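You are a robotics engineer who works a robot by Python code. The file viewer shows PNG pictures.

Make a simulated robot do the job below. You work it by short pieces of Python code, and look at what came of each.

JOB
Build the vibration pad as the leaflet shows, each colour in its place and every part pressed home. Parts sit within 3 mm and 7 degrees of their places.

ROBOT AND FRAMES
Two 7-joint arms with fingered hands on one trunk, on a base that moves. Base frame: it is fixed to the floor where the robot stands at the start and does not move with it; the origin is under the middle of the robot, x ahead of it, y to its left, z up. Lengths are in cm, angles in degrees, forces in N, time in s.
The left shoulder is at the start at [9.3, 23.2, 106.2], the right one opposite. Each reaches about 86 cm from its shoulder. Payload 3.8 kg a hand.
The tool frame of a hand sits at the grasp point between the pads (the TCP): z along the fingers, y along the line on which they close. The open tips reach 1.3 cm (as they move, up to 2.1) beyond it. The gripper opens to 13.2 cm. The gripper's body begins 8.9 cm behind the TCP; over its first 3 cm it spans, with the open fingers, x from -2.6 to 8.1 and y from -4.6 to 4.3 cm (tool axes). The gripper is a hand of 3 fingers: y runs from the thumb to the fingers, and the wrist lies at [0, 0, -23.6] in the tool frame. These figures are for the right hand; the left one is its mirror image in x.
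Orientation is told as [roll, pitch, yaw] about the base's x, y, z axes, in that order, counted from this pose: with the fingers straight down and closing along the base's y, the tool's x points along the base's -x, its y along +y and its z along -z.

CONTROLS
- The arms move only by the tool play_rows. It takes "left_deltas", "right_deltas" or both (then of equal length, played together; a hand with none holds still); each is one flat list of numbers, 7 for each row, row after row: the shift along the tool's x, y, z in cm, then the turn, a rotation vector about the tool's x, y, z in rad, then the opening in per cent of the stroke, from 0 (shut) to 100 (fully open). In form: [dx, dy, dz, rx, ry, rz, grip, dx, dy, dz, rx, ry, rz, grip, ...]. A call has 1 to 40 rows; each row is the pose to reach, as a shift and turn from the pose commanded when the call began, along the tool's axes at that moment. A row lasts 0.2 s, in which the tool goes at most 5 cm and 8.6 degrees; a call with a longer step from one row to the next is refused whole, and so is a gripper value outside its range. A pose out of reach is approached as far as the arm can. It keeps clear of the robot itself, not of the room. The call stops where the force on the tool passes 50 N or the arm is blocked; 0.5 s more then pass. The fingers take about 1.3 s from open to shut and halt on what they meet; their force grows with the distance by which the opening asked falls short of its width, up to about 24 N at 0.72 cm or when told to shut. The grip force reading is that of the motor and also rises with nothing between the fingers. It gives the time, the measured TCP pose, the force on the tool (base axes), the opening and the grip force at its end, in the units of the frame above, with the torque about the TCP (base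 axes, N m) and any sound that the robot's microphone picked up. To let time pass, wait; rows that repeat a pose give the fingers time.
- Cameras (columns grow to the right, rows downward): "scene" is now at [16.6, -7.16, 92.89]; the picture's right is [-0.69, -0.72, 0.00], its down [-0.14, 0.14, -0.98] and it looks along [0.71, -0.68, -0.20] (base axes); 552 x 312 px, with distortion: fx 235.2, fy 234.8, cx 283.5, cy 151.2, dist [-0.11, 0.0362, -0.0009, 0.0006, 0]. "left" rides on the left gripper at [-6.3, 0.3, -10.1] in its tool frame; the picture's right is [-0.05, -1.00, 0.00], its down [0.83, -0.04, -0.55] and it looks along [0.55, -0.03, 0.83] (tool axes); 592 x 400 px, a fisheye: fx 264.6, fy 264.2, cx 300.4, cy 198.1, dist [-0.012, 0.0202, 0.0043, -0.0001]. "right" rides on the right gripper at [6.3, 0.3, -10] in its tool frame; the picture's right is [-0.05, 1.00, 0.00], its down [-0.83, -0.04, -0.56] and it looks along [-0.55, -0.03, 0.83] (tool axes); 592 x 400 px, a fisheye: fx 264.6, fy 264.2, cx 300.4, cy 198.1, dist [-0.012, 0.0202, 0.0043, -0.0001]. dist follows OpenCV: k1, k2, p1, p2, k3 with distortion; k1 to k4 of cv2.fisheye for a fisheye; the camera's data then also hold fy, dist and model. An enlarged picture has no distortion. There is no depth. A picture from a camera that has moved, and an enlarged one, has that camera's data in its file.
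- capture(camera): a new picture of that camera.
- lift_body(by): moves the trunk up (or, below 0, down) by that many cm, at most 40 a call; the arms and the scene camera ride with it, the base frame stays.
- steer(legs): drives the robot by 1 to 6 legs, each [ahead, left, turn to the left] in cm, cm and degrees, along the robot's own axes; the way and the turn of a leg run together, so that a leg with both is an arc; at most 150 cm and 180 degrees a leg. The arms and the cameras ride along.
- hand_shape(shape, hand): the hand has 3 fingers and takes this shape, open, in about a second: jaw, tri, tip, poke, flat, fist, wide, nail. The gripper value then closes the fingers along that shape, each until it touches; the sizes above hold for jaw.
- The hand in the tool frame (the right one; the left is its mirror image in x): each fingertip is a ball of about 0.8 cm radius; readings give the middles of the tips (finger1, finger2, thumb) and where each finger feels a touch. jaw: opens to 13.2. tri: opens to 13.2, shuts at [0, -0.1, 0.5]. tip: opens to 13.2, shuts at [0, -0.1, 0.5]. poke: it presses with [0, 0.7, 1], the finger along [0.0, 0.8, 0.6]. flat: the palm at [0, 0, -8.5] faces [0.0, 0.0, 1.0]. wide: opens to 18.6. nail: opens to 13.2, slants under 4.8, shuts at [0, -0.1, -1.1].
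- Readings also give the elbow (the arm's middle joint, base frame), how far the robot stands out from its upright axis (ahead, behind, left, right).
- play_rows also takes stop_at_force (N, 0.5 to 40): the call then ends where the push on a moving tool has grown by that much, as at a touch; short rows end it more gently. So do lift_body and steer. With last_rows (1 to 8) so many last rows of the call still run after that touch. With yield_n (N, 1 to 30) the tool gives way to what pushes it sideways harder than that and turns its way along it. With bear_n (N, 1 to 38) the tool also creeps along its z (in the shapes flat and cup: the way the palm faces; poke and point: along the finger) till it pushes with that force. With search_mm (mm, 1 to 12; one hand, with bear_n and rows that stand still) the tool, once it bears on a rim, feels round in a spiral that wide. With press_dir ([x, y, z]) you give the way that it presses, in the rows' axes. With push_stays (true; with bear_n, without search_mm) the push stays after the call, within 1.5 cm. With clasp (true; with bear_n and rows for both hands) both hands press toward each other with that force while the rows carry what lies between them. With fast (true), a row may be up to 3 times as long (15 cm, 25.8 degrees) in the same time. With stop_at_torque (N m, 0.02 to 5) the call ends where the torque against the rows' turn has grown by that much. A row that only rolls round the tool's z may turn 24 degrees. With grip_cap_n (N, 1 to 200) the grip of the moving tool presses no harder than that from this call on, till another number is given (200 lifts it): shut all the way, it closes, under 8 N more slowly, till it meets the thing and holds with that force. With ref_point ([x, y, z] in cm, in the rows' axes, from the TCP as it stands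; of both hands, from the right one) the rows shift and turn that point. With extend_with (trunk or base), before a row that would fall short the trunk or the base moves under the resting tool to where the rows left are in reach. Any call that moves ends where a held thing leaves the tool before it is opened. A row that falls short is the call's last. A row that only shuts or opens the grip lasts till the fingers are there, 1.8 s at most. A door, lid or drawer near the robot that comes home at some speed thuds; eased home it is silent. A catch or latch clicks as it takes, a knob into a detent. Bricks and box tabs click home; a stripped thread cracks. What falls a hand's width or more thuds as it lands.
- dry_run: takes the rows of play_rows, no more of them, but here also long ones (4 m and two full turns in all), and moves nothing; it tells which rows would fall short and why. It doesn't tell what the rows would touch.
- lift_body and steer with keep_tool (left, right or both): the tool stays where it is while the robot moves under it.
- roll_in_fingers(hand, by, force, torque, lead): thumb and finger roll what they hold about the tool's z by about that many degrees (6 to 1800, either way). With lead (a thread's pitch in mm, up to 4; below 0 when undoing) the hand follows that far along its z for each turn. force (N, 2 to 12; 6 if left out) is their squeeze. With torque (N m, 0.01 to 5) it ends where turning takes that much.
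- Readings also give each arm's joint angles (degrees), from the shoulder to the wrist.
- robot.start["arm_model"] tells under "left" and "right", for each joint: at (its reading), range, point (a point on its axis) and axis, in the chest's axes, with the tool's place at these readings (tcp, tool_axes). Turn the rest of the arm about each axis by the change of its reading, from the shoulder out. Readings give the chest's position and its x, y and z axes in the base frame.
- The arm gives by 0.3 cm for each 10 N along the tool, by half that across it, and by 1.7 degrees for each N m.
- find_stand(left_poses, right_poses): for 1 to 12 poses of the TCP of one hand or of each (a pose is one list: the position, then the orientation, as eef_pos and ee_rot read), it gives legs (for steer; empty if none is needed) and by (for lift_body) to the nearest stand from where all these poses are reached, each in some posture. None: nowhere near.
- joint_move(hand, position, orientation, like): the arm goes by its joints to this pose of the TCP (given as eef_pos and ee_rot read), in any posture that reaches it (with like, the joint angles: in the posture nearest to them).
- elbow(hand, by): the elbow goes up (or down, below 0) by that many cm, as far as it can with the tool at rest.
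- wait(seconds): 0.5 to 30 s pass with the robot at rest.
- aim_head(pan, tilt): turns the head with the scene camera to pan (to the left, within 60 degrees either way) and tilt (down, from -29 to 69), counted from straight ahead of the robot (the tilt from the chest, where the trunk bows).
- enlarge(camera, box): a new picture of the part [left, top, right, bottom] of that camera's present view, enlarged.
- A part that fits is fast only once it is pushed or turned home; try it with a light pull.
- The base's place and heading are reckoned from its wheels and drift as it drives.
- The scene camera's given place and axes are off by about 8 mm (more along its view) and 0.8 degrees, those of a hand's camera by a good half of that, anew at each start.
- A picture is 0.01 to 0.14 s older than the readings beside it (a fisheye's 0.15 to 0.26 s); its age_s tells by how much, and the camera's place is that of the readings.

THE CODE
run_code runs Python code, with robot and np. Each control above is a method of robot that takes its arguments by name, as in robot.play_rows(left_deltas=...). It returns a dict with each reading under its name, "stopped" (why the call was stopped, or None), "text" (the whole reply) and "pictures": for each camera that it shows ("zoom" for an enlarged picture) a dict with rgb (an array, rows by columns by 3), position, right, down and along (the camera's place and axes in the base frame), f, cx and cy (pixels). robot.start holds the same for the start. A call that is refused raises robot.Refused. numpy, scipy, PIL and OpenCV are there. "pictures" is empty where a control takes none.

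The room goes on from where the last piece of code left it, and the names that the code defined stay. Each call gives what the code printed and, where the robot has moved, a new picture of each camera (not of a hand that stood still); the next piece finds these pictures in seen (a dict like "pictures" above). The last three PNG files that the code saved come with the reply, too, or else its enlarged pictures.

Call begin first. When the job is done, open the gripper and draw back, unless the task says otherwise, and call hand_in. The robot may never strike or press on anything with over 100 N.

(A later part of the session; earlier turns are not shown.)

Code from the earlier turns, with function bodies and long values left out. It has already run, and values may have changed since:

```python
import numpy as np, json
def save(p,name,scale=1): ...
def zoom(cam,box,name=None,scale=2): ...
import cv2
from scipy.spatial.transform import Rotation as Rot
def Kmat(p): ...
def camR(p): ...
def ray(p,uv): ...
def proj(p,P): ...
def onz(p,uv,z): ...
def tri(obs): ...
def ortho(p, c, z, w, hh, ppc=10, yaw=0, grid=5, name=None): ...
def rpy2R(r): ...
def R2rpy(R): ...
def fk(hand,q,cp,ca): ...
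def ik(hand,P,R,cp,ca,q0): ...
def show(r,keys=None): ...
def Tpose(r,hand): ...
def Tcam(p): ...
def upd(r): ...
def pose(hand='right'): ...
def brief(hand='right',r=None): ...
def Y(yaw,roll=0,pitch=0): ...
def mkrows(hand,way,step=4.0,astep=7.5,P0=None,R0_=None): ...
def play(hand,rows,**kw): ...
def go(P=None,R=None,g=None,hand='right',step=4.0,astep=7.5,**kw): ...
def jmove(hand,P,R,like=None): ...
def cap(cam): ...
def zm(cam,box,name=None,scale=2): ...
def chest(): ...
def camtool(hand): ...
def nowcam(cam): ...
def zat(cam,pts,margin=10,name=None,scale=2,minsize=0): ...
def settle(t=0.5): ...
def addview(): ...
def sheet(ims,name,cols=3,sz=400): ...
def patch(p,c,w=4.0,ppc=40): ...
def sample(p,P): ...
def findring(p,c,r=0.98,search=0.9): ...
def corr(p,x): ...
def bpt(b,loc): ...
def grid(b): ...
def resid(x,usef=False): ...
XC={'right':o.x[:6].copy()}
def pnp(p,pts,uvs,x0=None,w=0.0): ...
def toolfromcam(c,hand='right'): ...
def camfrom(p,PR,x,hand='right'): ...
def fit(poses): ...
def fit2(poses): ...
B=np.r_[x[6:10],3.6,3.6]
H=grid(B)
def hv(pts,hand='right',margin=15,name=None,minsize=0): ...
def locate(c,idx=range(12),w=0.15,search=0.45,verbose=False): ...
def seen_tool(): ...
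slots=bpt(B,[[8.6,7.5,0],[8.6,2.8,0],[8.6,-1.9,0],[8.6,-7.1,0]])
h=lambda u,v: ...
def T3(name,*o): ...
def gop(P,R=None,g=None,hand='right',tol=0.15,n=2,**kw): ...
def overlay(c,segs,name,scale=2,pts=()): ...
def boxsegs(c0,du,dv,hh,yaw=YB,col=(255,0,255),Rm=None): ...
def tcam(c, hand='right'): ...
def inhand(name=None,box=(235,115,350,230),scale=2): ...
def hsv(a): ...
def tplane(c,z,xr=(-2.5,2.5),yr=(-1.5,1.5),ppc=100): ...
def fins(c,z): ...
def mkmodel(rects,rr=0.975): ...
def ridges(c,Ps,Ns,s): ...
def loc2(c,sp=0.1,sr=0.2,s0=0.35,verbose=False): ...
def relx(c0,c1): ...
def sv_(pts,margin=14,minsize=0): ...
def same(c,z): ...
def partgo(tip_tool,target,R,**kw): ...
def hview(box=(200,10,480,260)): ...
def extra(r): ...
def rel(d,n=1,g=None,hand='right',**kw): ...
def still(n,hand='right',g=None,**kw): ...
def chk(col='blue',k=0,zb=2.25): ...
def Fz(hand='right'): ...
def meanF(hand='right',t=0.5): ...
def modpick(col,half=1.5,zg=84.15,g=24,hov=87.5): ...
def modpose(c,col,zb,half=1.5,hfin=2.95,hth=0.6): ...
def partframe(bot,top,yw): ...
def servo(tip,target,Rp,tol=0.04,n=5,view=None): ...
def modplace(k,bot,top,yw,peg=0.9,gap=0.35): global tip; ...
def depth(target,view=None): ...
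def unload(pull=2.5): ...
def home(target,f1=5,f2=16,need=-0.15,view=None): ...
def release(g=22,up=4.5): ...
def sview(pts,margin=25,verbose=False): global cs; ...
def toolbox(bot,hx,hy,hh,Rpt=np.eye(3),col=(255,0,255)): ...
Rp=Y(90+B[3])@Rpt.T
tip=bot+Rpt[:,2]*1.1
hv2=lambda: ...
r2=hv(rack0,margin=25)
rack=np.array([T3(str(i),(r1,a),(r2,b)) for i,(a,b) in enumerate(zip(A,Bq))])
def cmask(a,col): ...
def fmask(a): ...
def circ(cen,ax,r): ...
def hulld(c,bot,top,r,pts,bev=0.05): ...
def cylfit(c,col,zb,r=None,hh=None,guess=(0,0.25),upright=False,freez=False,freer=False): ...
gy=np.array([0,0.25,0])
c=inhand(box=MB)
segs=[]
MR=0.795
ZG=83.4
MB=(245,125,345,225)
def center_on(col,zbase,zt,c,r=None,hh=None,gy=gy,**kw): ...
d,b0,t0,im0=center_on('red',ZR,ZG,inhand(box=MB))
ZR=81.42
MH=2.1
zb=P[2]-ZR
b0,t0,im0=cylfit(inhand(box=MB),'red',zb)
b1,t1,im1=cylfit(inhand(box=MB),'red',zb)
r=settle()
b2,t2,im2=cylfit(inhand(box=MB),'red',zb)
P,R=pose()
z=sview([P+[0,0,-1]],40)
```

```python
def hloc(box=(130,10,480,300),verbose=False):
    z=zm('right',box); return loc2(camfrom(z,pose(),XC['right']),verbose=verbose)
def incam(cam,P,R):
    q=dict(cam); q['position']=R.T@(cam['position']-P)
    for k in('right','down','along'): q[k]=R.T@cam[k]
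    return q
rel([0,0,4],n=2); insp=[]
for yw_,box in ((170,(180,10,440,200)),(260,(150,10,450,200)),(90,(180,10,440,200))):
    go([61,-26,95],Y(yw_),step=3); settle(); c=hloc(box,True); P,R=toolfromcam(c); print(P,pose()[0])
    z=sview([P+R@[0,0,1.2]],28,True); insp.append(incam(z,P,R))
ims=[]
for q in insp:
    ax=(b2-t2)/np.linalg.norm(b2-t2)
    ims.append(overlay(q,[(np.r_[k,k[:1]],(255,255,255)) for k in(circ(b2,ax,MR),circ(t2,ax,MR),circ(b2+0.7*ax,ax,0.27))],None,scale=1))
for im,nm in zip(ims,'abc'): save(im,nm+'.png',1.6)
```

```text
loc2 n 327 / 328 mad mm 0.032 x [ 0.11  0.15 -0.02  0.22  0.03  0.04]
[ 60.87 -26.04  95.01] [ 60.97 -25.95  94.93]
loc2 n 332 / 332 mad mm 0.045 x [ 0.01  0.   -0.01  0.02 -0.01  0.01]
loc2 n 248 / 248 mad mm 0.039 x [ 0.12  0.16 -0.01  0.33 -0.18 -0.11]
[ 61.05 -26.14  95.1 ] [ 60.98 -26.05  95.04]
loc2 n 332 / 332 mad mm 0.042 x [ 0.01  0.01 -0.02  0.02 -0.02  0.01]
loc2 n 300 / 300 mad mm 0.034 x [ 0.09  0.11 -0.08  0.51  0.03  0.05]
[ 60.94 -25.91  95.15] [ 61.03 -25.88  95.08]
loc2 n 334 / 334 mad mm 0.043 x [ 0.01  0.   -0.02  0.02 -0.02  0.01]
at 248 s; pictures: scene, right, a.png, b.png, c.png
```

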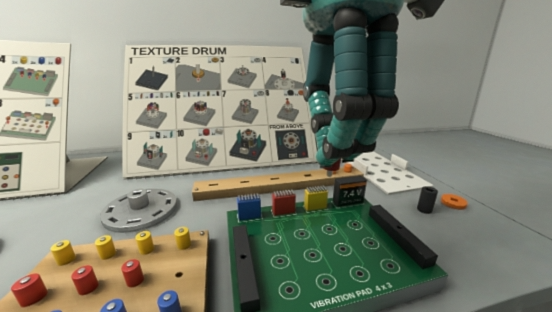

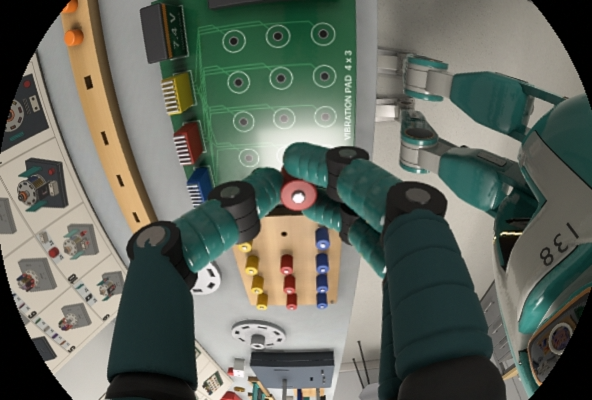

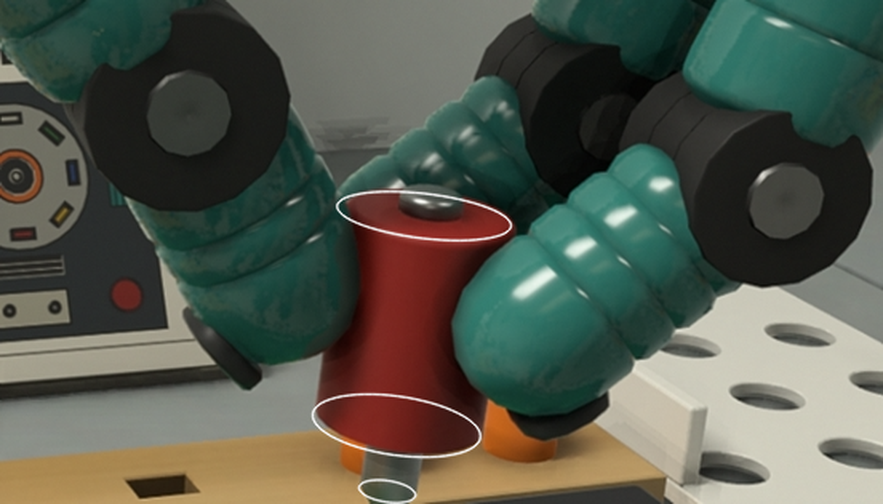

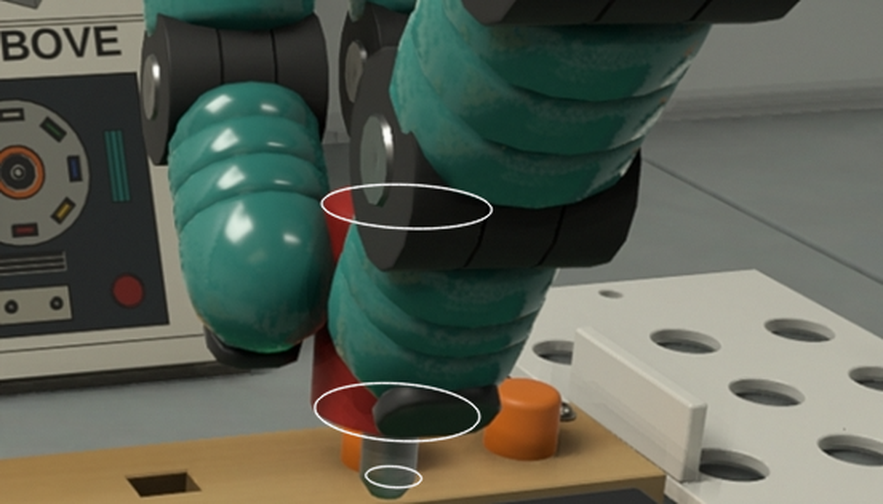

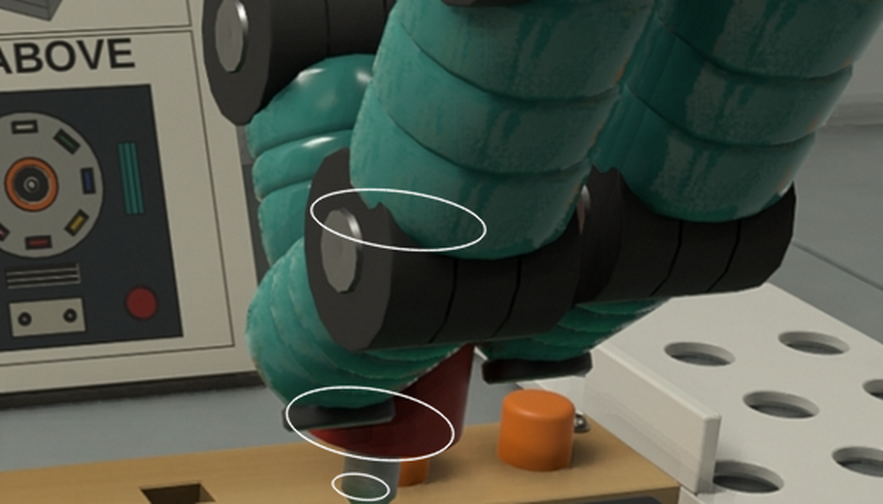

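```python
def handpts(o):
    pts=[]
    def cap_(a,b,ra,rb,n=8):
        for s_ in np.linspace(0,1,n): pts.append(np.r_[np.array(a)*(1-s_)+np.array(b)*s_,ra*(1-s_)+rb*s_])
    def disc(c_,r):
        for dx in(-0.75,0,0.75):
            for a in np.linspace(0,2*np.pi,12,endpoint=False): pts.append([c_[0]+dx,c_[1]+(r-.15)*np.cos(a),c_[2]+(r-.15)*np.sin(a),0.15])
    A_,J,C=(0,-1.3-o,0.35),(0,-2.1-o,-1.4),(0,-4.6-o/2,-4.2); cap_(A_,J,.82,.9); cap_(J,C,.9,1.05); disc(J,.92); disc(C,1.05); cap_((-.4,-1.8-o,1.2),(.4,-1.8-o,1.2),.2,.2,3); cap_((-.4,-2.15-o,.7),(.4,-2.15-o,.7),.15,.15,3)
    for x in(1.2,-1.2):
        A_,J,C=(x,1.1+o,0.5),(x,2.9+o,-0.75),(x,4.9+o/2,-3.7); cap_(A_,J,.82,.85); cap_(J,C,.9,1.0); disc(J,.87); disc(C,1.0); cap_((x-.4,1.3+o,1.3),(x+.4,1.3+o,1.3),.2,.2,3)
    return np.array(pts)
def dcyl(Q,c_,r,top):
    dr=np.hypot(*(Q[:,:2]-c_[:2]).T)-r; dz=Q[:,2]-top
    return np.where((dr>0)&(dz>0),np.hypot(dr,dz),np.maximum(dr,dz))
def dbox(Q,c_,hu,hv_,top):
    q=np.c_[np.abs(Q[:,0]-c_[0])-hu,np.abs(Q[:,1]-c_[1])-hv_,Q[:,2]-top]
    return np.linalg.norm(np.maximum(q,0),axis=1)+np.minimum(q.max(1),0)
railc=bpt(B,[[0,9.1,1.47],[0,-9.1,1.47]])
fixed=[(railc[0],5.0,0.8,83.75),(railc[1],5.0,0.8,83.75)]+[(slots[k],0.6,1.5,85.25) for k in range(3)]+[(slots[3],0.9,2.2,86.1),(B,9,10.4,82.26)]
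def clear(at,zt,yaw,cyls,ctop,boxes,os=(0,0.55)):
    R=Y(yaw); P=np.r_[at[:2],zt]-R@[-0.05,0.2,0]; best=9
    for o in os:
        hp=handpts(o); Q=P+hp[:,:3]@R.T
        for c_ in cyls: best=min(best,(dcyl(Q,c_,0.8,ctop)-hp[:,3]).min())
        for bx in boxes: best=min(best,(dbox(Q,*bx)-hp[:,3]).min())
    return best
yaws=list(range(30,301,15)); print('    ',' '.join('%5d'%y for y in yaws))
for k in range(12):
    print('h%2d '%k,' '.join('%5.2f'%clear(H[k],84.25,y,[H[j] for j in range(k)],84.4,fixed[:-1]) for y in yaws))
want=['red','blue','yellow','blue','blue','yellow','red','yellow','yellow','red','blue','red']
left={'yellow':[3,2,1,0],'red':[7,6,5,4],'blue':[11,10,9,8]}; pick=[left[c_].pop(0) for c_ in want]; print(pick)
for n_,k in enumerate(pick):
    print('r%2d '%k,' '.join('%5.2f'%clear(rack[k],83.4,y,[rack[j] for j in pick[n_+1:]],83.6,fixed,os=(0,0.75)) for y in yaws))
```

```text
        30    45    60    75    90   105   120   135   150   165   180   195   210   225   240   255   270   285   300
h 0  -0.14 -0.06  0.16  0.44  0.68  0.65  0.83  0.59  0.11 -0.10 -0.11 -0.12  0.06 -0.00 -0.07 -0.13 -0.07  0.11 -0.08
h 1  -0.70 -0.25  0.36  0.68  0.56  0.64  0.81  0.93  0.33 -0.16 -0.38 -0.19  0.29  0.20 -0.18 -0.18 -0.03 -0.16 -0.13
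h 2  -0.70 -0.25  0.36  0.65  0.55  0.63  0.80  0.93  0.33 -0.16 -0.38 -0.19  0.07  0.03 -0.19 -0.20 -0.04 -0.17 -0.14
h 3  -0.70 -0.25  0.14 -0.14 -0.25 -0.06  0.02 -0.16 -0.22 -0.17 -0.38 -0.19 -0.19 -0.53 -0.78 -0.79 -0.76 -0.78 -0.42
h 4  -0.16 -0.09  0.12 -0.16 -0.38 -0.19  0.29  0.45  0.06 -0.14 -0.15 -0.17  0.01 -0.36 -0.76 -0.60 -0.27 -0.62 -0.70
h 5  -0.70 -0.25  0.33 -0.16 -0.38 -0.19  0.29  0.89  0.33 -0.16 -0.38 -0.19  0.17 -0.36 -0.76 -0.60 -0.27 -0.62 -0.70
h 6  -0.70 -0.25  0.33 -0.16 -0.38 -0.19  0.29  0.89  0.33 -0.16 -0.38 -0.19  0.17 -0.36 -0.76 -0.60 -0.27 -0.62 -0.70
h 7  -0.70 -0.25  0.33 -0.16 -0.38 -0.19  0.05 -0.14 -0.19 -0.16 -0.38 -0.19 -0.16 -0.36 -0.76 -0.60 -0.27 -0.62 -0.70
h 8  -0.19 -0.12  0.09 -0.16 -0.38 -0.19  0.29  0.41  0.02 -0.19 -0.19 -0.21 -0.03 -0.36 -0.76 -0.60 -0.27 -0.62 -0.70
h 9  -0.70 -0.25  0.33 -0.16 -0.38 -0.19  0.29  0.89  0.33 -0.16 -0.38 -0.19  0.17 -0.36 -0.76 -0.60 -0.27 -0.62 -0.70
h10  -0.70 -0.25  0.33 -0.16 -0.38 -0.19  0.29  0.89  0.33 -0.16 -0.38 -0.19  0.17 -0.36 -0.76 -0.60 -0.27 -0.62 -0.70
h11  -0.70 -0.25  0.33 -0.16 -0.38 -0.19  0.09 -0.11 -0.17 -0.16 -0.38 -0.19 -0.14 -0.36 -0.76 -0.60 -0.27 -0.62 -0.70
[7, 11, 3, 10, 9, 2, 6, 1, 0, 5, 8, 4]
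r 7  -0.36  0.15 -0.34 -0.36 -0.22 -0.38 -0.32  0.32  0.64  0.21 -0.01  0.20  0.65  0.15 -0.34 -0.36 -0.22 -0.38 -0.32
r11  -0.36  0.19  0.87  1.34  1.62  1.96  1.62  1.26  0.66  0.22  0.00  0.20  0.64  1.33  1.88  1.85  1.29  0.69  0.71
r 3  -0.36  0.19  0.85  0.74  1.47  1.95  1.69  1.17  0.65  0.21 -0.01  0.19  0.64  1.35  1.58  1.84  1.48  1.20  0.70
r10  -0.36  0.20  0.76  0.39  0.18  0.37  0.75  1.36  0.64  0.21 -0.01  0.20  0.65  0.16 -0.34 -0.35 -0.22 -0.38 -0.32
r 9  -0.39  0.17  0.75  0.37  0.16  0.36  0.74  1.36  0.64  0.19 -0.03  0.17  0.62  0.15 -0.35 -0.36 -0.22 -0.39 -0.32
r 2  -0.38  0.14 -0.35 -0.37 -0.22 -0.39 -0.32  0.31  0.64  0.20 -0.02  0.18  0.63  1.34  0.75  0.37  0.15  0.34  0.69
r 6  -0.36  0.19  0.87  1.34  1.62  1.96  1.59  1.38  0.65  0.22 -0.00  0.20  0.64  1.35  2.00  1.84  1.27  0.66  0.71
r 1  -0.39  0.13 -0.35 -0.36 -0.22 -0.39 -0.32  0.33  0.63  0.18 -0.04  0.16  0.62  1.33  0.74  0.36  0.15  0.35  0.67
r 0   0.85  0.14 -0.35 -0.37 -0.22 -0.39 -0.32  0.31  0.81  0.80  1.64  2.13  2.19  1.50  0.75  0.36  0.15  0.35  0.73
r 5  -0.40  0.16  0.82  0.74  1.45  1.91  1.99  1.33  0.62  0.17 -0.05  0.15  0.62  1.32  1.58  1.79  1.43  1.15  0.66
r 8   2.19  1.49  0.74  0.37  0.17  0.37  0.76  1.50  2.18  2.02  1.67  1.39  0.85  0.14 -0.35 -0.35 -0.22 -0.38 -0.32
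r 4   9.00  9.00  9.00  9.00  9.00  9.00  9.00  9.00  9.00  9.00  9.00  9.00  9.00  9.00  9.00  9.00  9.00  9.00  9.00
at 248 s; pictures: none, as the robot has not moved
```

```python
def axisR(ax,yaw):
    # tool orientation near Y(yaw) in which the part's axis (tool frame) points straight down
    rv=np.cross(ax,[0,0,1.]); Q=Rot.from_rotvec(rv/np.linalg.norm(rv)*np.arcsin(np.linalg.norm(rv))).as_matrix() if np.linalg.norm(rv)>1e-6 else np.eye(3)
    return Y(yaw)@Q
def hview(box=(120,10,480,330)):
    z=zm('right',box); return loc2(camfrom(z,pose(),XC['right']),verbose=True)
def motover(k,bot,top,yaw,peg=0.9,gap=0.35):
    global tip,Rp
    ax=(bot-top)/np.linalg.norm(bot-top); Rp=axisR(ax,yaw); tip=bot+ax*peg
    P,R=pose()
    if P[2]<89: go([P[0],P[1],89.5],step=2)
    partgo(tip,H[k]+[0,0,4.3],Rp,step=2.5); partgo(tip,H[k]+[0,0,gap+0.1],Rp,step=1,stop_at_force=4)
    return servo(tip,H[k]+[0,0,gap],Rp,tol=0.05)
top=np.array([-0.09,0.22,-0.07]); bot=np.array([-0.15,0.14,2.03])
P,R=motover(0,bot,top,127)
r=still(6,bear_n=5); brief(); extra(r); e=depth(H[0])
z=sview([H[0]+[0,0,1]],28); save(z,'b.png',1.5)
```

```text
loc2 n 227 / 227 mad mm 0.03 x [ 0.16  0.29  0.1   0.35 -0.02 -0.03]
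  err mm [ 3.49 -1.92  1.41] rot [ 0.26  0.19 -0.09]
loc2 n 220 / 220 mad mm 0.033 x [ 0.06  0.15  0.07  0.4  -0.1  -0.02]
  err mm [-0.14  0.56  1.38] rot [ 0.27  0.26 -0.05]
loc2 n 222 / 222 mad mm 0.032 x [ 0.06  0.16  0.08  0.41 -0.08 -0.05]
  err mm [-0.02  0.45  1.39] rot [ 0.27  0.27 -0.09]
right P [ 66.04 -21.75  84.85] rpy [  2.2   1.6 127.1] F [ 0.2 -0.9  3.6] Tq [-0.03 -0.   -0.02] open 0.61 gf 20.3 stopped None
   > right_mean force: [-0.49, -0.06, 1.86] | right_touch: [[0.53, 0.24, 0.4], [-0.82, 0.73, 0.51], [-0.06, -0.59, 0.35]]
loc2 n 217 / 217 mad mm 0.032 x [ 0.11  0.18  0.04  0.41 -0.06 -0.04]
  tip-target [-0.02  0.03 -0.31] rpy [  2.2   2.  127.1]
at 255 s; pictures: scene, right, b.png
```

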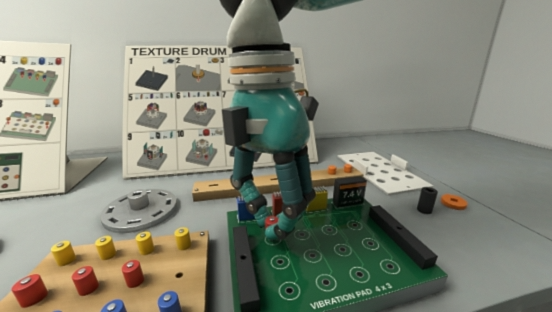

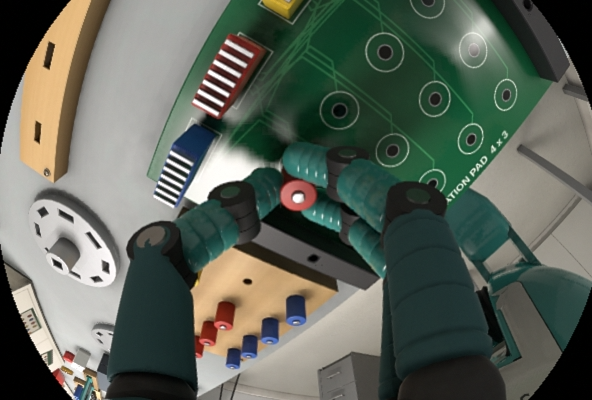

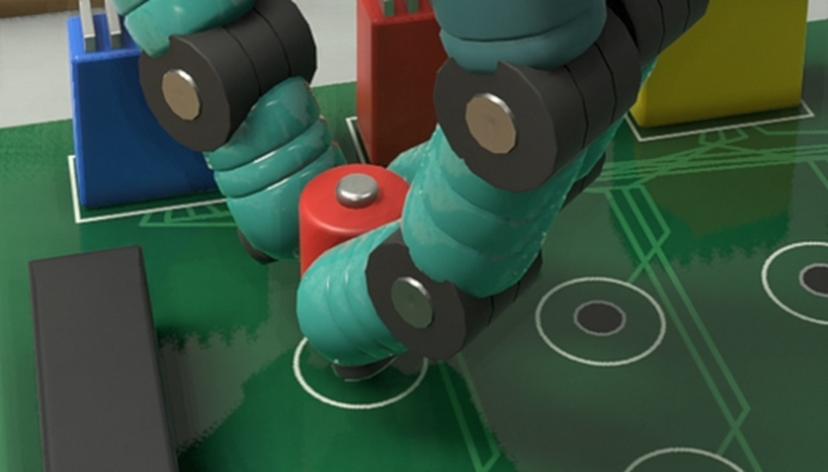

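```python
r=still(10,bear_n=12); brief(); extra(r); e=depth(H[0]); print(r['right_fingertips'])
b3,t3,im3=cylfit(inhand(box=MB),'red',zb); save(im3,'a.png')
z=sview([H[0]+[0,0,1]],28); save(z,'b.png',1.5)
```

```text
right P [ 66.11 -21.8   84.08] rpy [  1.9   1.5 127.1] F [-0.5 -1.6 13.7] Tq [-0.03  0.02  0.01] open 0.67 gf 20.1 stopped None
   > right_mean force: [-0.7, 0.17, 7.86] | right_touch: [[0.64, 0.35, 0.41], [-0.82, 0.69, 0.5], [-0.08, -0.54, 0.36]] | heard: snap
loc2 n 189 / 192 mad mm 0.029 x [ 0.15  0.25  0.07  0.39 -0.04 -0.03]
  tip-target [-0.01  0.03 -1.06] rpy [  1.9   1.9 127.1]
[[1.15, 0.51, 0.4], [-1.24, 1.05, 0.45], [-0.05, -1.06, 0.29]]
  cyl bot [-0.86  0.12  2.03] top [ 0.02  0.15 -0.07] r 0.795 n 83 inl 56 med px 0.51
at 258 s; pictures: scene, right, a.png, b.png
```

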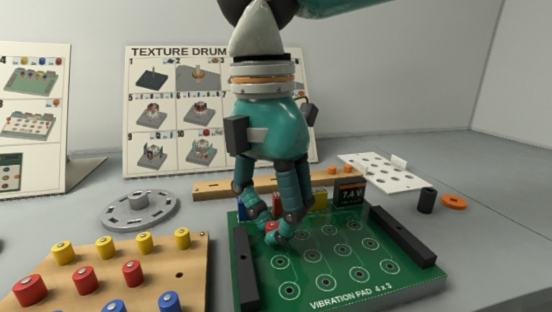

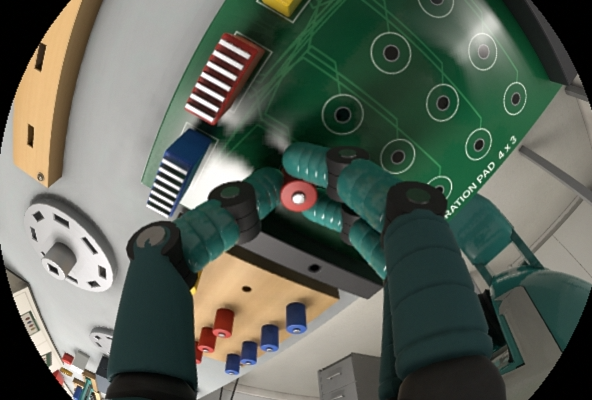

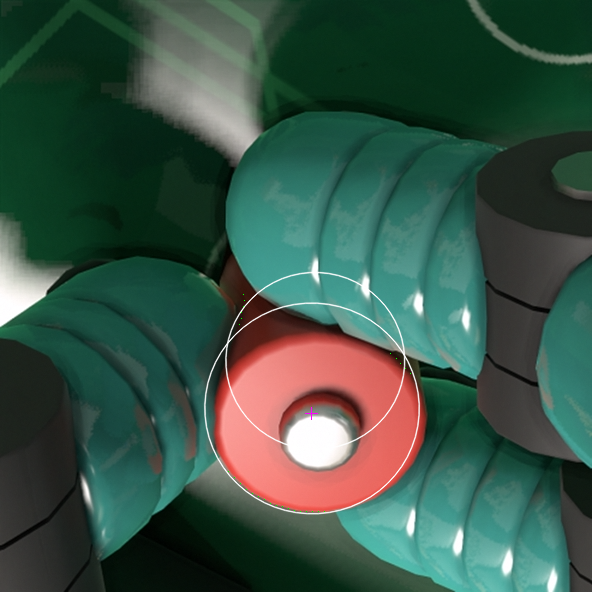

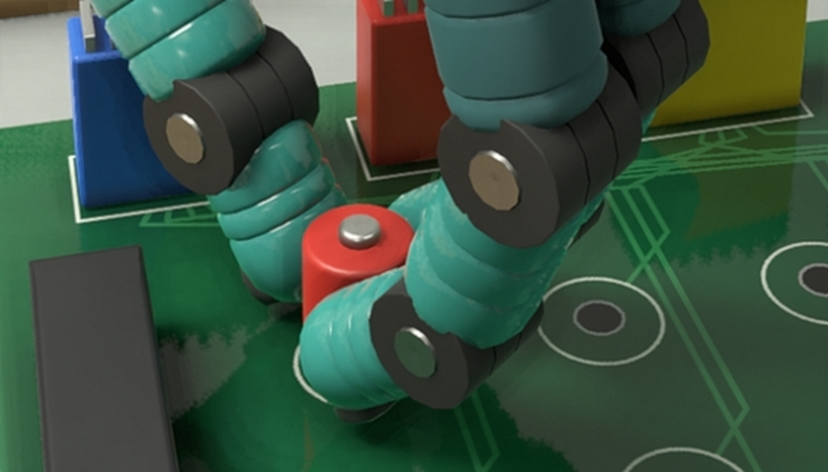

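```python
def cylsegs(c_,r,hh,col=(255,255,255)):
    return [(np.r_[q,q[:1]],col) for q in(circ(np.asarray(c_,float),np.array([0,0,1.]),r),circ(np.asarray(c_,float)+[0,0,hh],np.array([0,0,1.]),r))]
def release(g=22,up=4.5):
    ok=unload(); print('holds',ok); rel([0,0,-0.08]); r=go(g=g); r=still(2); brief(); print(r['right_fingertips']); extra(r); r=rel([0,0,up],n=6,stop_at_force=5); settle(); brief()
    return ok
release(g=13,up=5)
z=sview([H[0]+[0,0,1]],22); overlay(z,cylsegs(H[0],0.8,2.1),'b.png',scale=1.5);
```

```text
F [-0.84 -0.58 13.11] z 84.08
   F [-0.12  0.    2.49] z 84.07
   F [1.15 2.67 0.26] z 84.09
   F [ 0.17  0.89 -5.26] z 84.12
holds True
right P [ 66.09 -21.76  84.11] rpy [  2.2   1.5 127.1] F [ 0.9  0.  -0.4] Tq [-0.03  0.01  0.01] open 1.7 gf 0.1 stopped None
[[1.2, 1.57, 0.53], [-1.15, 1.72, 0.57], [0.03, -1.72, 0.4]]
   > right_mean force: [-0.14, -0.19, 0.51]
right P [ 65.99 -21.87  89.25] rpy [  2.2   1.5 127.1] F [ 0.1 -0.6 -0.6] Tq [ 0.01 -0.01  0.01] open 1.7 gf 0.1 stopped None
at 267 s; pictures: scene, right, b.png
```

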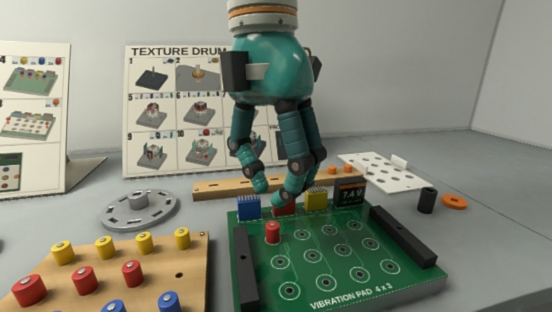

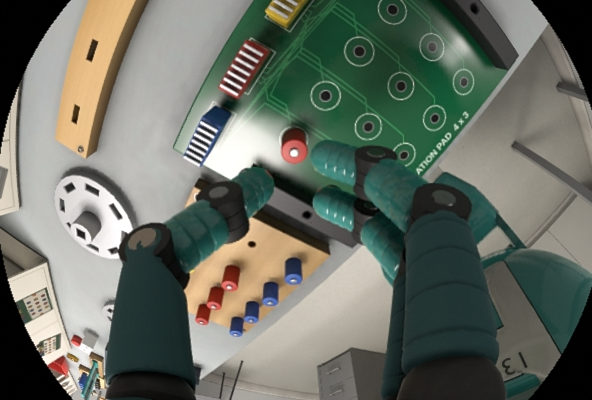

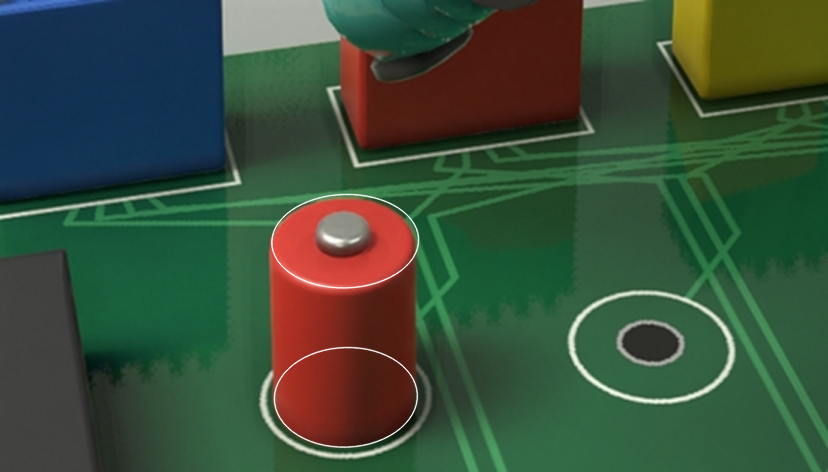

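```python
def nub(c,col,ztop,guess):
    a=np.asarray(c['rgb']); q=hsv(cv2.GaussianBlur(a,(0,0),1))
    A_,xs,ys=tplane(c,ztop-0.1,(guess[0]-0.9,guess[0]+0.9),(guess[1]-0.9,guess[1]+0.9)); q=hsv(A_)
    m=cv2.morphologyEx((q[...,1]<62).astype(np.uint8),cv2.MORPH_OPEN,np.ones((9,9),np.uint8)); m=cv2.morphologyEx(m,cv2.MORPH_CLOSE,np.ones((5,5),np.uint8))
    n,lab,st,ce=cv2.connectedComponentsWithStats(m); best=None
    for i in range(1,n):
        if 40<st[i,2]<75 and 35<st[i,3]<80 and st[i,4]>0.55*st[i,2]*st[i,3]:
            p_=np.array([xs[0]-(st[i,1]+st[i,3]-1)/100+0.29,ys[0]+(st[i,0]+(st[i,2]-1)/2)/100,ztop])
            if best is None or np.linalg.norm(p_[:2]-guess)<np.linalg.norm(best[0][:2]-guess): best=(p_,st[i,2:5])
    if best is None: print('  no nub'); return None
    print('  nub',best[0],best[1]); return best[0]
LOG=[]
def motpick(k,col,yaw=148):
    Rk=Y(yaw); P,R=pose()
    if P[2]<88.8: go([P[0],P[1],89.3])
    off=np.array([0.08,0.0,0])
    go(np.r_[rack[k,:2],89.3]-Rk@gy+off,Rk,g=15,step=3); go(np.r_[rack[k,:2],85.5]-Rk@gy+off,Rk,step=1.3); settle()
    P,R=pose(); c=inhand(box=(245,115,345,215)); b,t,im=cylfit(c,col,P[2]-ZR); m=(b+t)/2; nb=nub(c,col,t[2],t[:2])
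    assert nb is not None and np.abs(nb-t)[:2].max()<0.2, 'fit and nub disagree'
    d=R@(np.r_[(m[:2]+nb[:2])/2,0]-gy); assert np.abs(d[:2]).max()<0.7
    rel([d[0],d[1],0]); r=rel([0,0,ZG-P[2]],n=4,stop_at_force=4); assert not r['stopped']
    for i in range(3):
        settle(); P,R=pose(); zb=P[2]-ZR; c=inhand(box=MB); b0,t0,im0=cylfit(c,col,zb); n0=nub(c,col,t0[2],t0[:2])
        e=np.r_[((b0+t0)/2)[:2],0]-gy
        if (abs(e[0])<0.07 and abs(e[1])<0.12) or i==2: break
        d=R@e; rel([d[0],d[1],0])
    r=go(g=0,grip_cap_n=20); r=still(3); r=settle(); brief(); print(r['right_fingertips'])
    r=rel([0,0,2.0],n=7,stop_at_force=10); assert not r['stopped']; r=settle(); brief(); extra(r); print(r['right_fingertips'])
    assert 0.25<r['right_opening']<1.1
    c=inhand(box=MB); n2=nub(c,col,zb-MH,gy[:2]); b2,t2,im2=cylfit(c,col,zb)
    assert n2 is not None
    LOG.append(dict(k=k,n0=n0,t0=t0,n2=n2,b2=b2,t2=t2,ft=r['right_fingertips']))
    top=n2+(t0-n0 if n0 is not None else 0); top[2]=zb-MH
    sheet([im0,im2],'a.png',2,400)
    return top
def inspect(top,bot,yaws=(165,255)):
    ims=[]; ax=(bot-top)/np.linalg.norm(bot-top); out=[]
    P,R=pose(); go([P[0],P[1],max(P[2],92)],step=2)
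    for yw_ in yaws:
        go([61,-26,96],Y(yw_),step=3); settle(); c=hloc((150,10,450,200),True); P,R=toolfromcam(c)
        q=incam(sview([P+R@[0,0,1.6]],30),P,R); out.append(q)
        ims.append(overlay(q,[(np.r_[k,k[:1]],(255,255,255)) for k in(circ(bot,ax,MR),circ(top,ax,MR),circ(bot+0.75*ax,ax,0.27))],None,scale=1))
    save(np.concatenate(ims,1),'b.png'); return out
top=motpick(11,'blue'); print(top)
bot=top+[-0.05,-0.08,MH]
qs=inspect(top,bot)
```

```text
cyl bot [-0.21  0.1   4.32] top [-0.16  0.08  2.22] r 0.795 n 322 inl 202 med px 0.86
  nub [-0.19  0.07  2.22] [  55   57 2513]
  cyl bot [0.02 0.21 1.92] top [ 0.05  0.19 -0.18] r 0.795 n 368 inl 244 med px 0.84
  nub [ 0.02  0.17 -0.18] [  53   57 2477]
right P [ 59.28 -11.2   83.35] rpy [ -0.1   0.4 148.1] F [1.1 0.2 0. ] Tq [-0.   -0.04 -0.02] open 0.75 gf 19.5 stopped None
[[1.18, 0.82, 0.41], [-1.23, 1.14, 0.49], [-0.02, -1.02, 0.34]]
right P [ 59.3  -11.21  85.41] rpy [ -0.1   0.4 148.1] F [-0.  -0.7 -0.4] Tq [-0.03 -0.02  0.01] open 0.75 gf 20.2 stopped None
   > right_mean force: [-0.22, 0.02, -0.01] | right_touch: [[0.73, 0.61, 0.5], [-0.78, 0.74, 0.36], [-0.08, -0.42, 0.33]]
[[1.18, 0.82, 0.41], [-1.23, 1.14, 0.49], [-0.02, -1.02, 0.34]]
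  nub [-0.08  0.33 -0.18] [  52   57 2384]
  cyl bot [0.04 0.3  1.92] top [-0.1   0.33 -0.18] r 0.795 n 107 inl 66 med px 0.69
[-0.05  0.35 -0.18]
loc2 n 305 / 305 mad mm 0.039 x [ 0.06  0.17  0.03  0.22  0.01 -0.06]
loc2 n 234 / 234 mad mm 0.044 x [ 0.04  0.06  0.04  0.29 -0.21 -0.26]
at 285 s; pictures: scene, right, a.png, b.png
```

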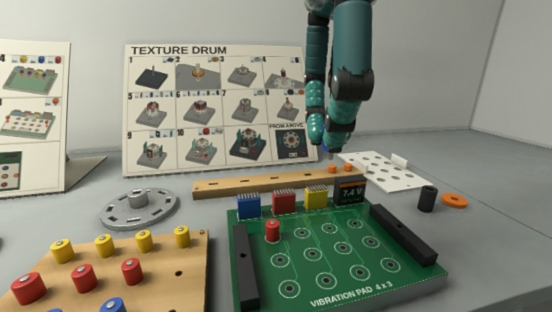

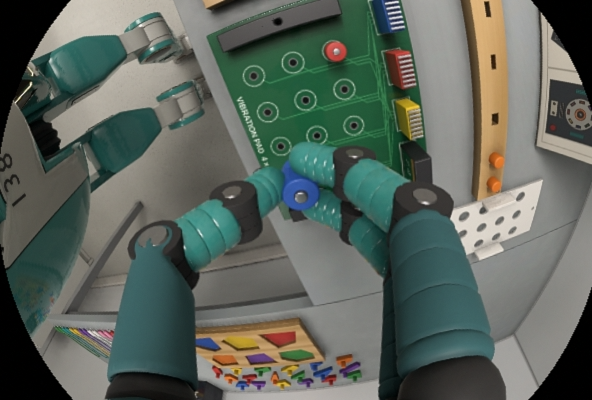

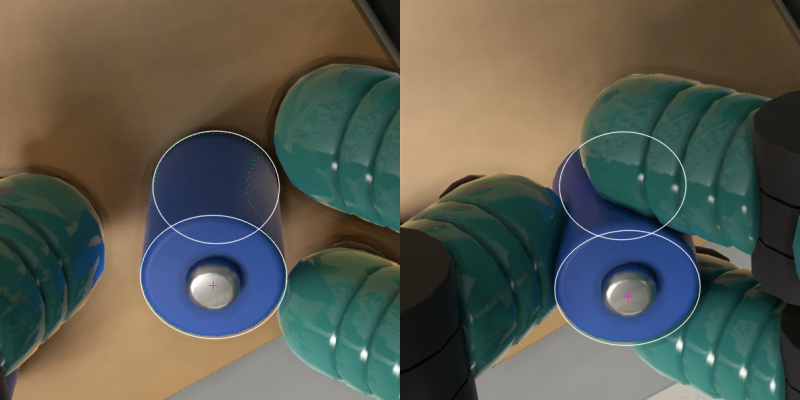

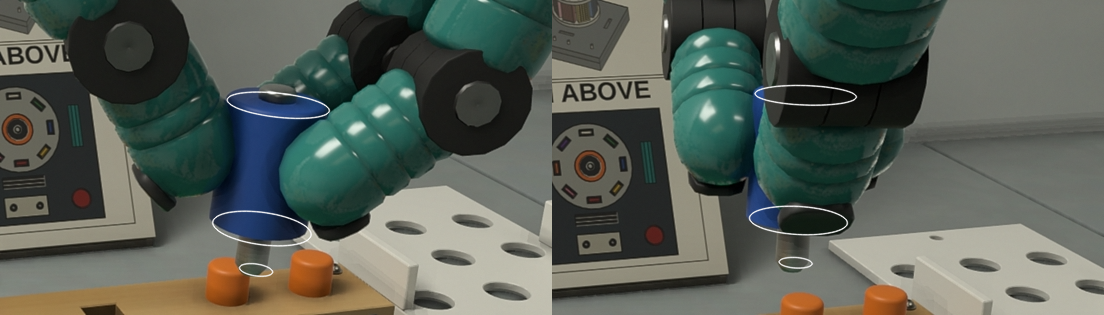

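```python
def mothome(k,f2=12):
    r=still(7,bear_n=5); brief(); e=depth(H[k])
    if e[2]>-0.17:
        r=still(4,bear_n=6); brief(); e=depth(H[k])
    if e[2]>-0.17: print('NOT IN'); return False
    r=still(10,bear_n=f2); brief(); extra(r); snap='snap' in r['text']; e=depth(H[k])
    if not snap: print('NO SNAP'); return False
    if e[2]>-0.85: r=still(6,bear_n=f2+2); brief(); e=depth(H[k])
    return True
def motplace(k,top,bot,yaw,name='b.png'):
    motover(k,bot,top,yaw)
    if not mothome(k): save(sview([H[k]+[0,0,1]],28),name,1.5); return False
    ok=release(g=13,up=5)
    z=sview([H[k]+[0,0,1]],22); overlay(z,cylsegs(H[k],0.8,2.1),name,scale=1); return ok
top=top+[0.03,0,-0.06]; bot=top+[0,-0.11,MH]
go([61,-26,94],Y(140),step=3)
print(motplace(1,top,bot,130))
```

```text
loc2 n 197 / 199 mad mm 0.042 x [ 0.19  0.23 -0.02  0.38 -0.13 -0.05]
  err mm [-0.06  1.12 -0.39] rot [ 0.15  0.27 -0.29]
loc2 n 197 / 198 mad mm 0.042 x [ 0.01  0.17  0.04  0.42 -0.19 -0.06]
  err mm [-0.44  0.21 -0.58] rot [ 0.15  0.34 -0.27]
right P [ 65.99 -25.41  84.61] rpy [  3.   -0.1 130.3] F [-0.5 -1.1  4.3] Tq [-0.07  0.   -0.01] open 0.66 gf 19.9 stopped None
loc2 n 198 / 199 mad mm 0.037 x [-0.01  0.31  0.06  0.41 -0.17 -0.06]
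  tip-target [-0.02  0.01 -0.31] rpy [  2.8   0.3 130.3]
right P [ 66.01 -25.23  83.95] rpy [  2.7   0.1 130.3] F [-1.4  0.2 10.9] Tq [-0.07  0.04  0.  ] open 0.66 gf 19.7 stopped None
   > right_mean force: [-0.96, -0.29, 8.33] | right_touch: [[0.8, 0.59, 0.45], [-0.71, 0.72, 0.38], [0.0, -0.41, 0.35]] | heard: snap
loc2 n 193 / 199 mad mm 0.039 x [ 0.1   0.16  0.05  0.33 -0.01 -0.04]
  tip-target [-0.03  0.   -1.03] rpy [  2.7   0.4 130.3]
   F [-0.95 -0.06 11.51] z 83.95
   F [-0.65 -0.88  2.19] z 84.05
   F [ 0.36  1.66 -0.73] z 84.07
   F [ 0.06  1.64 -2.78] z 84.09
holds True
right P [ 65.95 -25.34  84.09] rpy [  2.9  -0.1 130.3] F [-0.1  0.4  0. ] Tq [-0.01 -0.05 -0.03] open 1.76 gf 0.1 stopped None
[[1.23, 1.55, 0.52], [-1.13, 1.55, 0.52], [-0.03, -1.69, 0.4]]
   > right_mean force: [-0.21, 0.14, 0.05]
right P [ 65.81 -25.29  89.01] rpy [  2.8  -0.1 130.3] F [-0.5 -0.6  0.1] Tq [0.01 0.02 0.  ] open 1.76 gf 0.1 stopped None
True
at 306 s; pictures: scene, right, b.png
```

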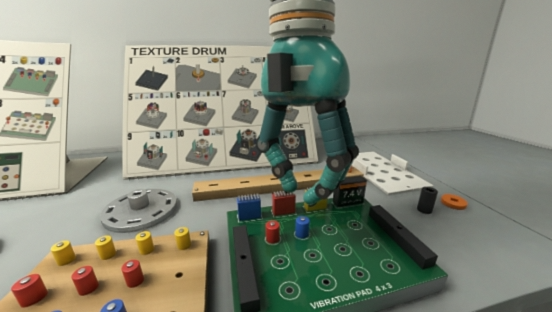

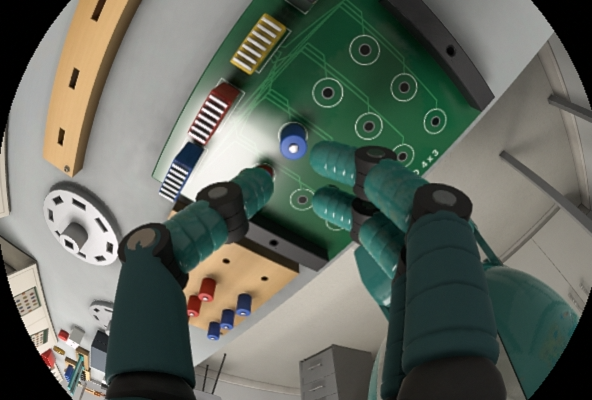

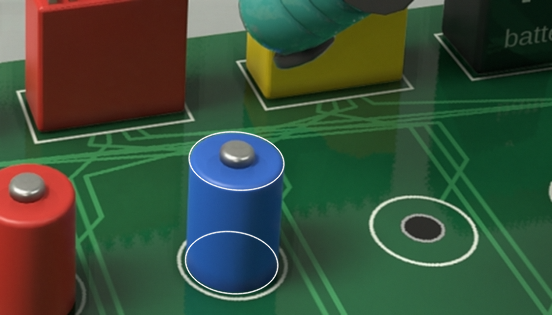

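```python
def clear(at,zt,yaw,cyls,ctop,boxes,os=(0,0.45),tilt=True):
    R=axisR(np.array([0,-0.047,0.999]),yaw) if tilt else Y(yaw); P=np.r_[at[:2],zt]-(R@[-0.05,0.28,0])*[1,1,0]; best=(9,None)
    for o in os:
        hp=handpts(o); Q=P+hp[:,:3]@R.T
        for n_,c_ in enumerate(cyls): best=min(best,((dcyl(Q,c_,0.8,ctop)-hp[:,3]).min(),'m%d'%n_))
        for n_,bx in enumerate(boxes): best=min(best,((dbox(Q,*bx)-hp[:,3]).min(),'b%d'%n_))
    return best
for lab,k,nb in (('c4 after c3',3,[0,1,2]),('c4 first',3,[0,1]),('c3 last',2,[0,1,3]),('r2c4 after',7,range(7)),('r2c4 first',7,range(6)),('r2c3 last',6,[0,1,2,3,4,5,7])):
    print(lab,' '.join('%d:%.2f%s'%((y,)+clear(H[k],84.1,y,[H[j] for j in nb],84.4,fixed[:-1])) for y in (30,40,45,50,55,60,65,70,90,110,115,120,125)))
top=motpick(3,'yellow'); print(top)
```

```text
c4 after c3 30:-0.60m2 40:-0.37m2 45:-0.27m2 50:-0.06m2 55:0.03b5 60:-0.14b5 65:-0.27b5 70:-0.37b5 90:-0.51b5 110:0.06b5 115:0.16b1 120:0.07b1 125:-0.01b1
c4 first 30:0.02b1 40:0.26b1 45:0.38b5 50:0.19b5 55:0.03b5 60:-0.14b5 65:-0.27b5 70:-0.37b5 90:-0.51b5 110:0.06b5 115:0.16b1 120:0.07b1 125:-0.01b1
c3 last 30:-0.60m1 40:-0.37m1 45:-0.27m1 50:-0.06m1 55:0.15m1 60:0.34b5 65:0.50m1 70:0.44b4 90:0.27b4 110:0.41b4 115:0.36m2 120:0.21m2 125:-0.01m2
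r2c4 after 30:-0.60m6 40:-0.37m6 45:-0.27m6 50:-0.06m6 55:0.15m6 60:0.22m3 65:0.08m3 70:-0.10m3 90:-0.49m3 110:-0.13m3 115:0.05m3 120:0.11b1 125:0.03b1
r2c4 first 30:0.06b1 40:0.28b1 45:0.42b1 50:0.58b1 55:0.42m3 60:0.22m3 65:0.08m3 70:-0.10m3 90:-0.49m3 110:-0.13m3 115:0.05m3 120:0.11b1 125:0.03b1
r2c3 last 30:-0.60m5 40:-0.37m5 45:-0.27m5 50:-0.06m5 55:0.15m5 60:0.22m2 65:0.08m2 70:-0.10m2 90:-0.49m2 110:-0.13m2 115:0.05m2 120:0.19m2 125:-0.01m6
  cyl bot [-0.17  0.22  4.23] top [-0.19  0.19  2.13] r 0.795 n 332 inl 301 med px 0.35
  nub [-0.19  0.18  2.13] [  50   53 2110]
  cyl bot [-0.03  0.32  1.91] top [-0.04  0.29 -0.19] r 0.795 n 372 inl 296 med px 0.49
  nub [-0.05  0.29 -0.19] [  51   54 2213]
right P [ 68.2  -11.26  83.33] rpy [ -0.4  -0.1 147.9] F [0.2 0.1 0.2] Tq [ 0.02 -0.04  0.01] open 0.64 gf 14.3 stopped None
[[1.21, 0.94, 0.43], [-1.23, 1.21, 0.56], [-0.01, -1.09, 0.27]]
right P [ 68.07 -11.24  85.27] rpy [ -0.4   0.  147.9] F [-0.9  0.9 -0.5] Tq [-0.02 -0.01  0.  ] open 0.64 gf 13.9 stopped None
   > right_mean force: [0.41, -0.17, 0.0] | right_touch: [[0.61, 0.68, 0.41], [-0.7, 0.78, 0.5], [0.04, -0.38, 0.42]]
[[1.21, 0.94, 0.43], [-1.23, 1.21, 0.56], [-0.01, -1.09, 0.27]]
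  nub [-0.05  0.29 -0.19] [  52   53 2251]
  cyl bot [0.09 0.35 1.91] top [-0.1   0.29 -0.19] r 0.795 n 210 inl 119 med px 1.12
[-0.04  0.28 -0.19]
at 316 s; pictures: scene, right, a.png
```

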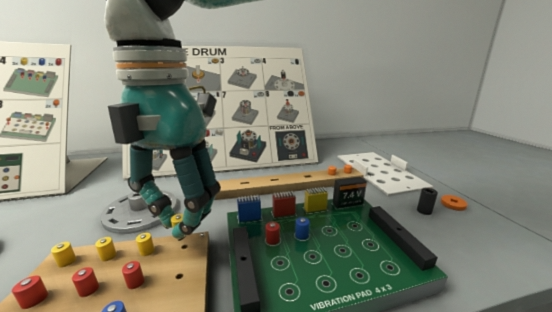

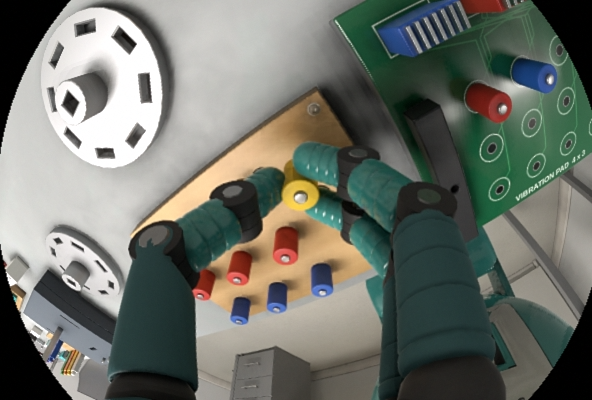

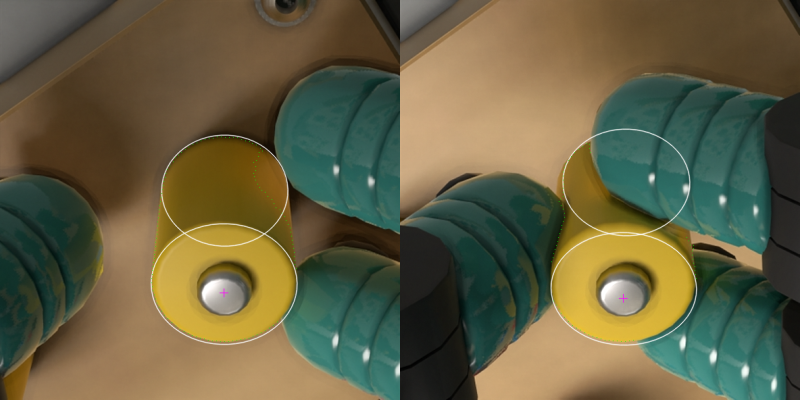

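```python
def motbot(top):
    L=LOG[-1]; dy=np.clip((L['b2']-L['t2'])[1]-0.02,-0.16,0.06)
    return top+[-0.01,0.5*dy-0.04,MH]
bot=motbot(top); print(top,bot)
print(motplace(2,top,bot,128))
```

```text
[-0.04  0.28 -0.19] [-0.05  0.27  1.91]
loc2 n 169 / 173 mad mm 0.041 x [ 0.06  0.19  0.13  0.4  -0.07 -0.08]
  err mm [ 1.58  0.1  -1.65] rot [0.21 0.44 0.06]
loc2 n 163 / 167 mad mm 0.039 x [ 0.12  0.24  0.08  0.38 -0.08 -0.08]
  err mm [-0.62 -0.3  -1.65] rot [0.19 0.43 0.07]
loc2 n 162 / 168 mad mm 0.041 x [ 0.12  0.24  0.08  0.39 -0.08 -0.08]
  err mm [-0.59 -0.34 -1.6 ] rot [0.2  0.44 0.07]
loc2 n 171 / 172 mad mm 0.044 x [ 0.01  0.28  0.02  0.4  -0.1  -0.09]
  err mm [ 0.6   0.37 -1.57] rot [0.19 0.46 0.08]
loc2 n 166 / 169 mad mm 0.04 x [ 0.08  0.24  0.14  0.39 -0.08 -0.07]
  err mm [ 0.33 -0.49 -1.55] rot [0.2  0.44 0.08]
right P [ 65.86 -28.91  84.71] rpy [  0.4   0.3 127.9] F [ 0.3 -0.7  3.5] Tq [-0.04  0.02 -0.01] open 0.63 gf 20.0 stopped None
loc2 n 163 / 168 mad mm 0.037 x [ 0.01  0.23  0.02  0.39 -0.1  -0.09]
  tip-target [-0.04  0.07 -0.28] rpy [  0.3   0.7 127.9]
right P [ 65.9  -28.88  83.98] rpy [  0.3   0.3 128. ] F [-0.7 -2.7 12.5] Tq [-0.04  0.09  0.01] open 0.66 gf 19.9 stopped None
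   > right_mean force: [-0.54, -0.82, 7.91] | right_touch: [[0.73, 0.52, 0.33], [-0.74, 0.78, 0.57], [-0.03, -0.36, 0.25]] | heard: snap
loc2 n 152 / 155 mad mm 0.036 x [ 0.06  0.17  0.05  0.43 -0.15 -0.08]
  tip-target [-0.01  0.05 -1.08] rpy [  0.2   0.7 128. ]
   F [-0.84 -2.48 10.94] z 83.98
   F [ 0.04 -0.19  0.73] z 84.06
   F [ 0.05  0.18 -2.59] z 84.09
holds True
right P [ 66.   -28.88  84.01] rpy [  0.4   0.2 127.9] F [ 0.  -0.6  0.6] Tq [ 0.04  0.01 -0.02] open 1.7 gf 0.0 stopped None
[[1.18, 1.62, 0.47], [-1.23, 1.58, 0.61], [0.02, -1.64, 0.37]]
   > right_mean force: [0.13, -0.19, 0.08]
right P [ 65.87 -28.93  89.21] rpy [  0.4   0.2 127.9] F [ 0.2 -0.5  0.3] Tq [-0.    0.01 -0.03] open 1.7 gf 0.1 stopped None
True
at 337 s; pictures: scene, right, b.png
```

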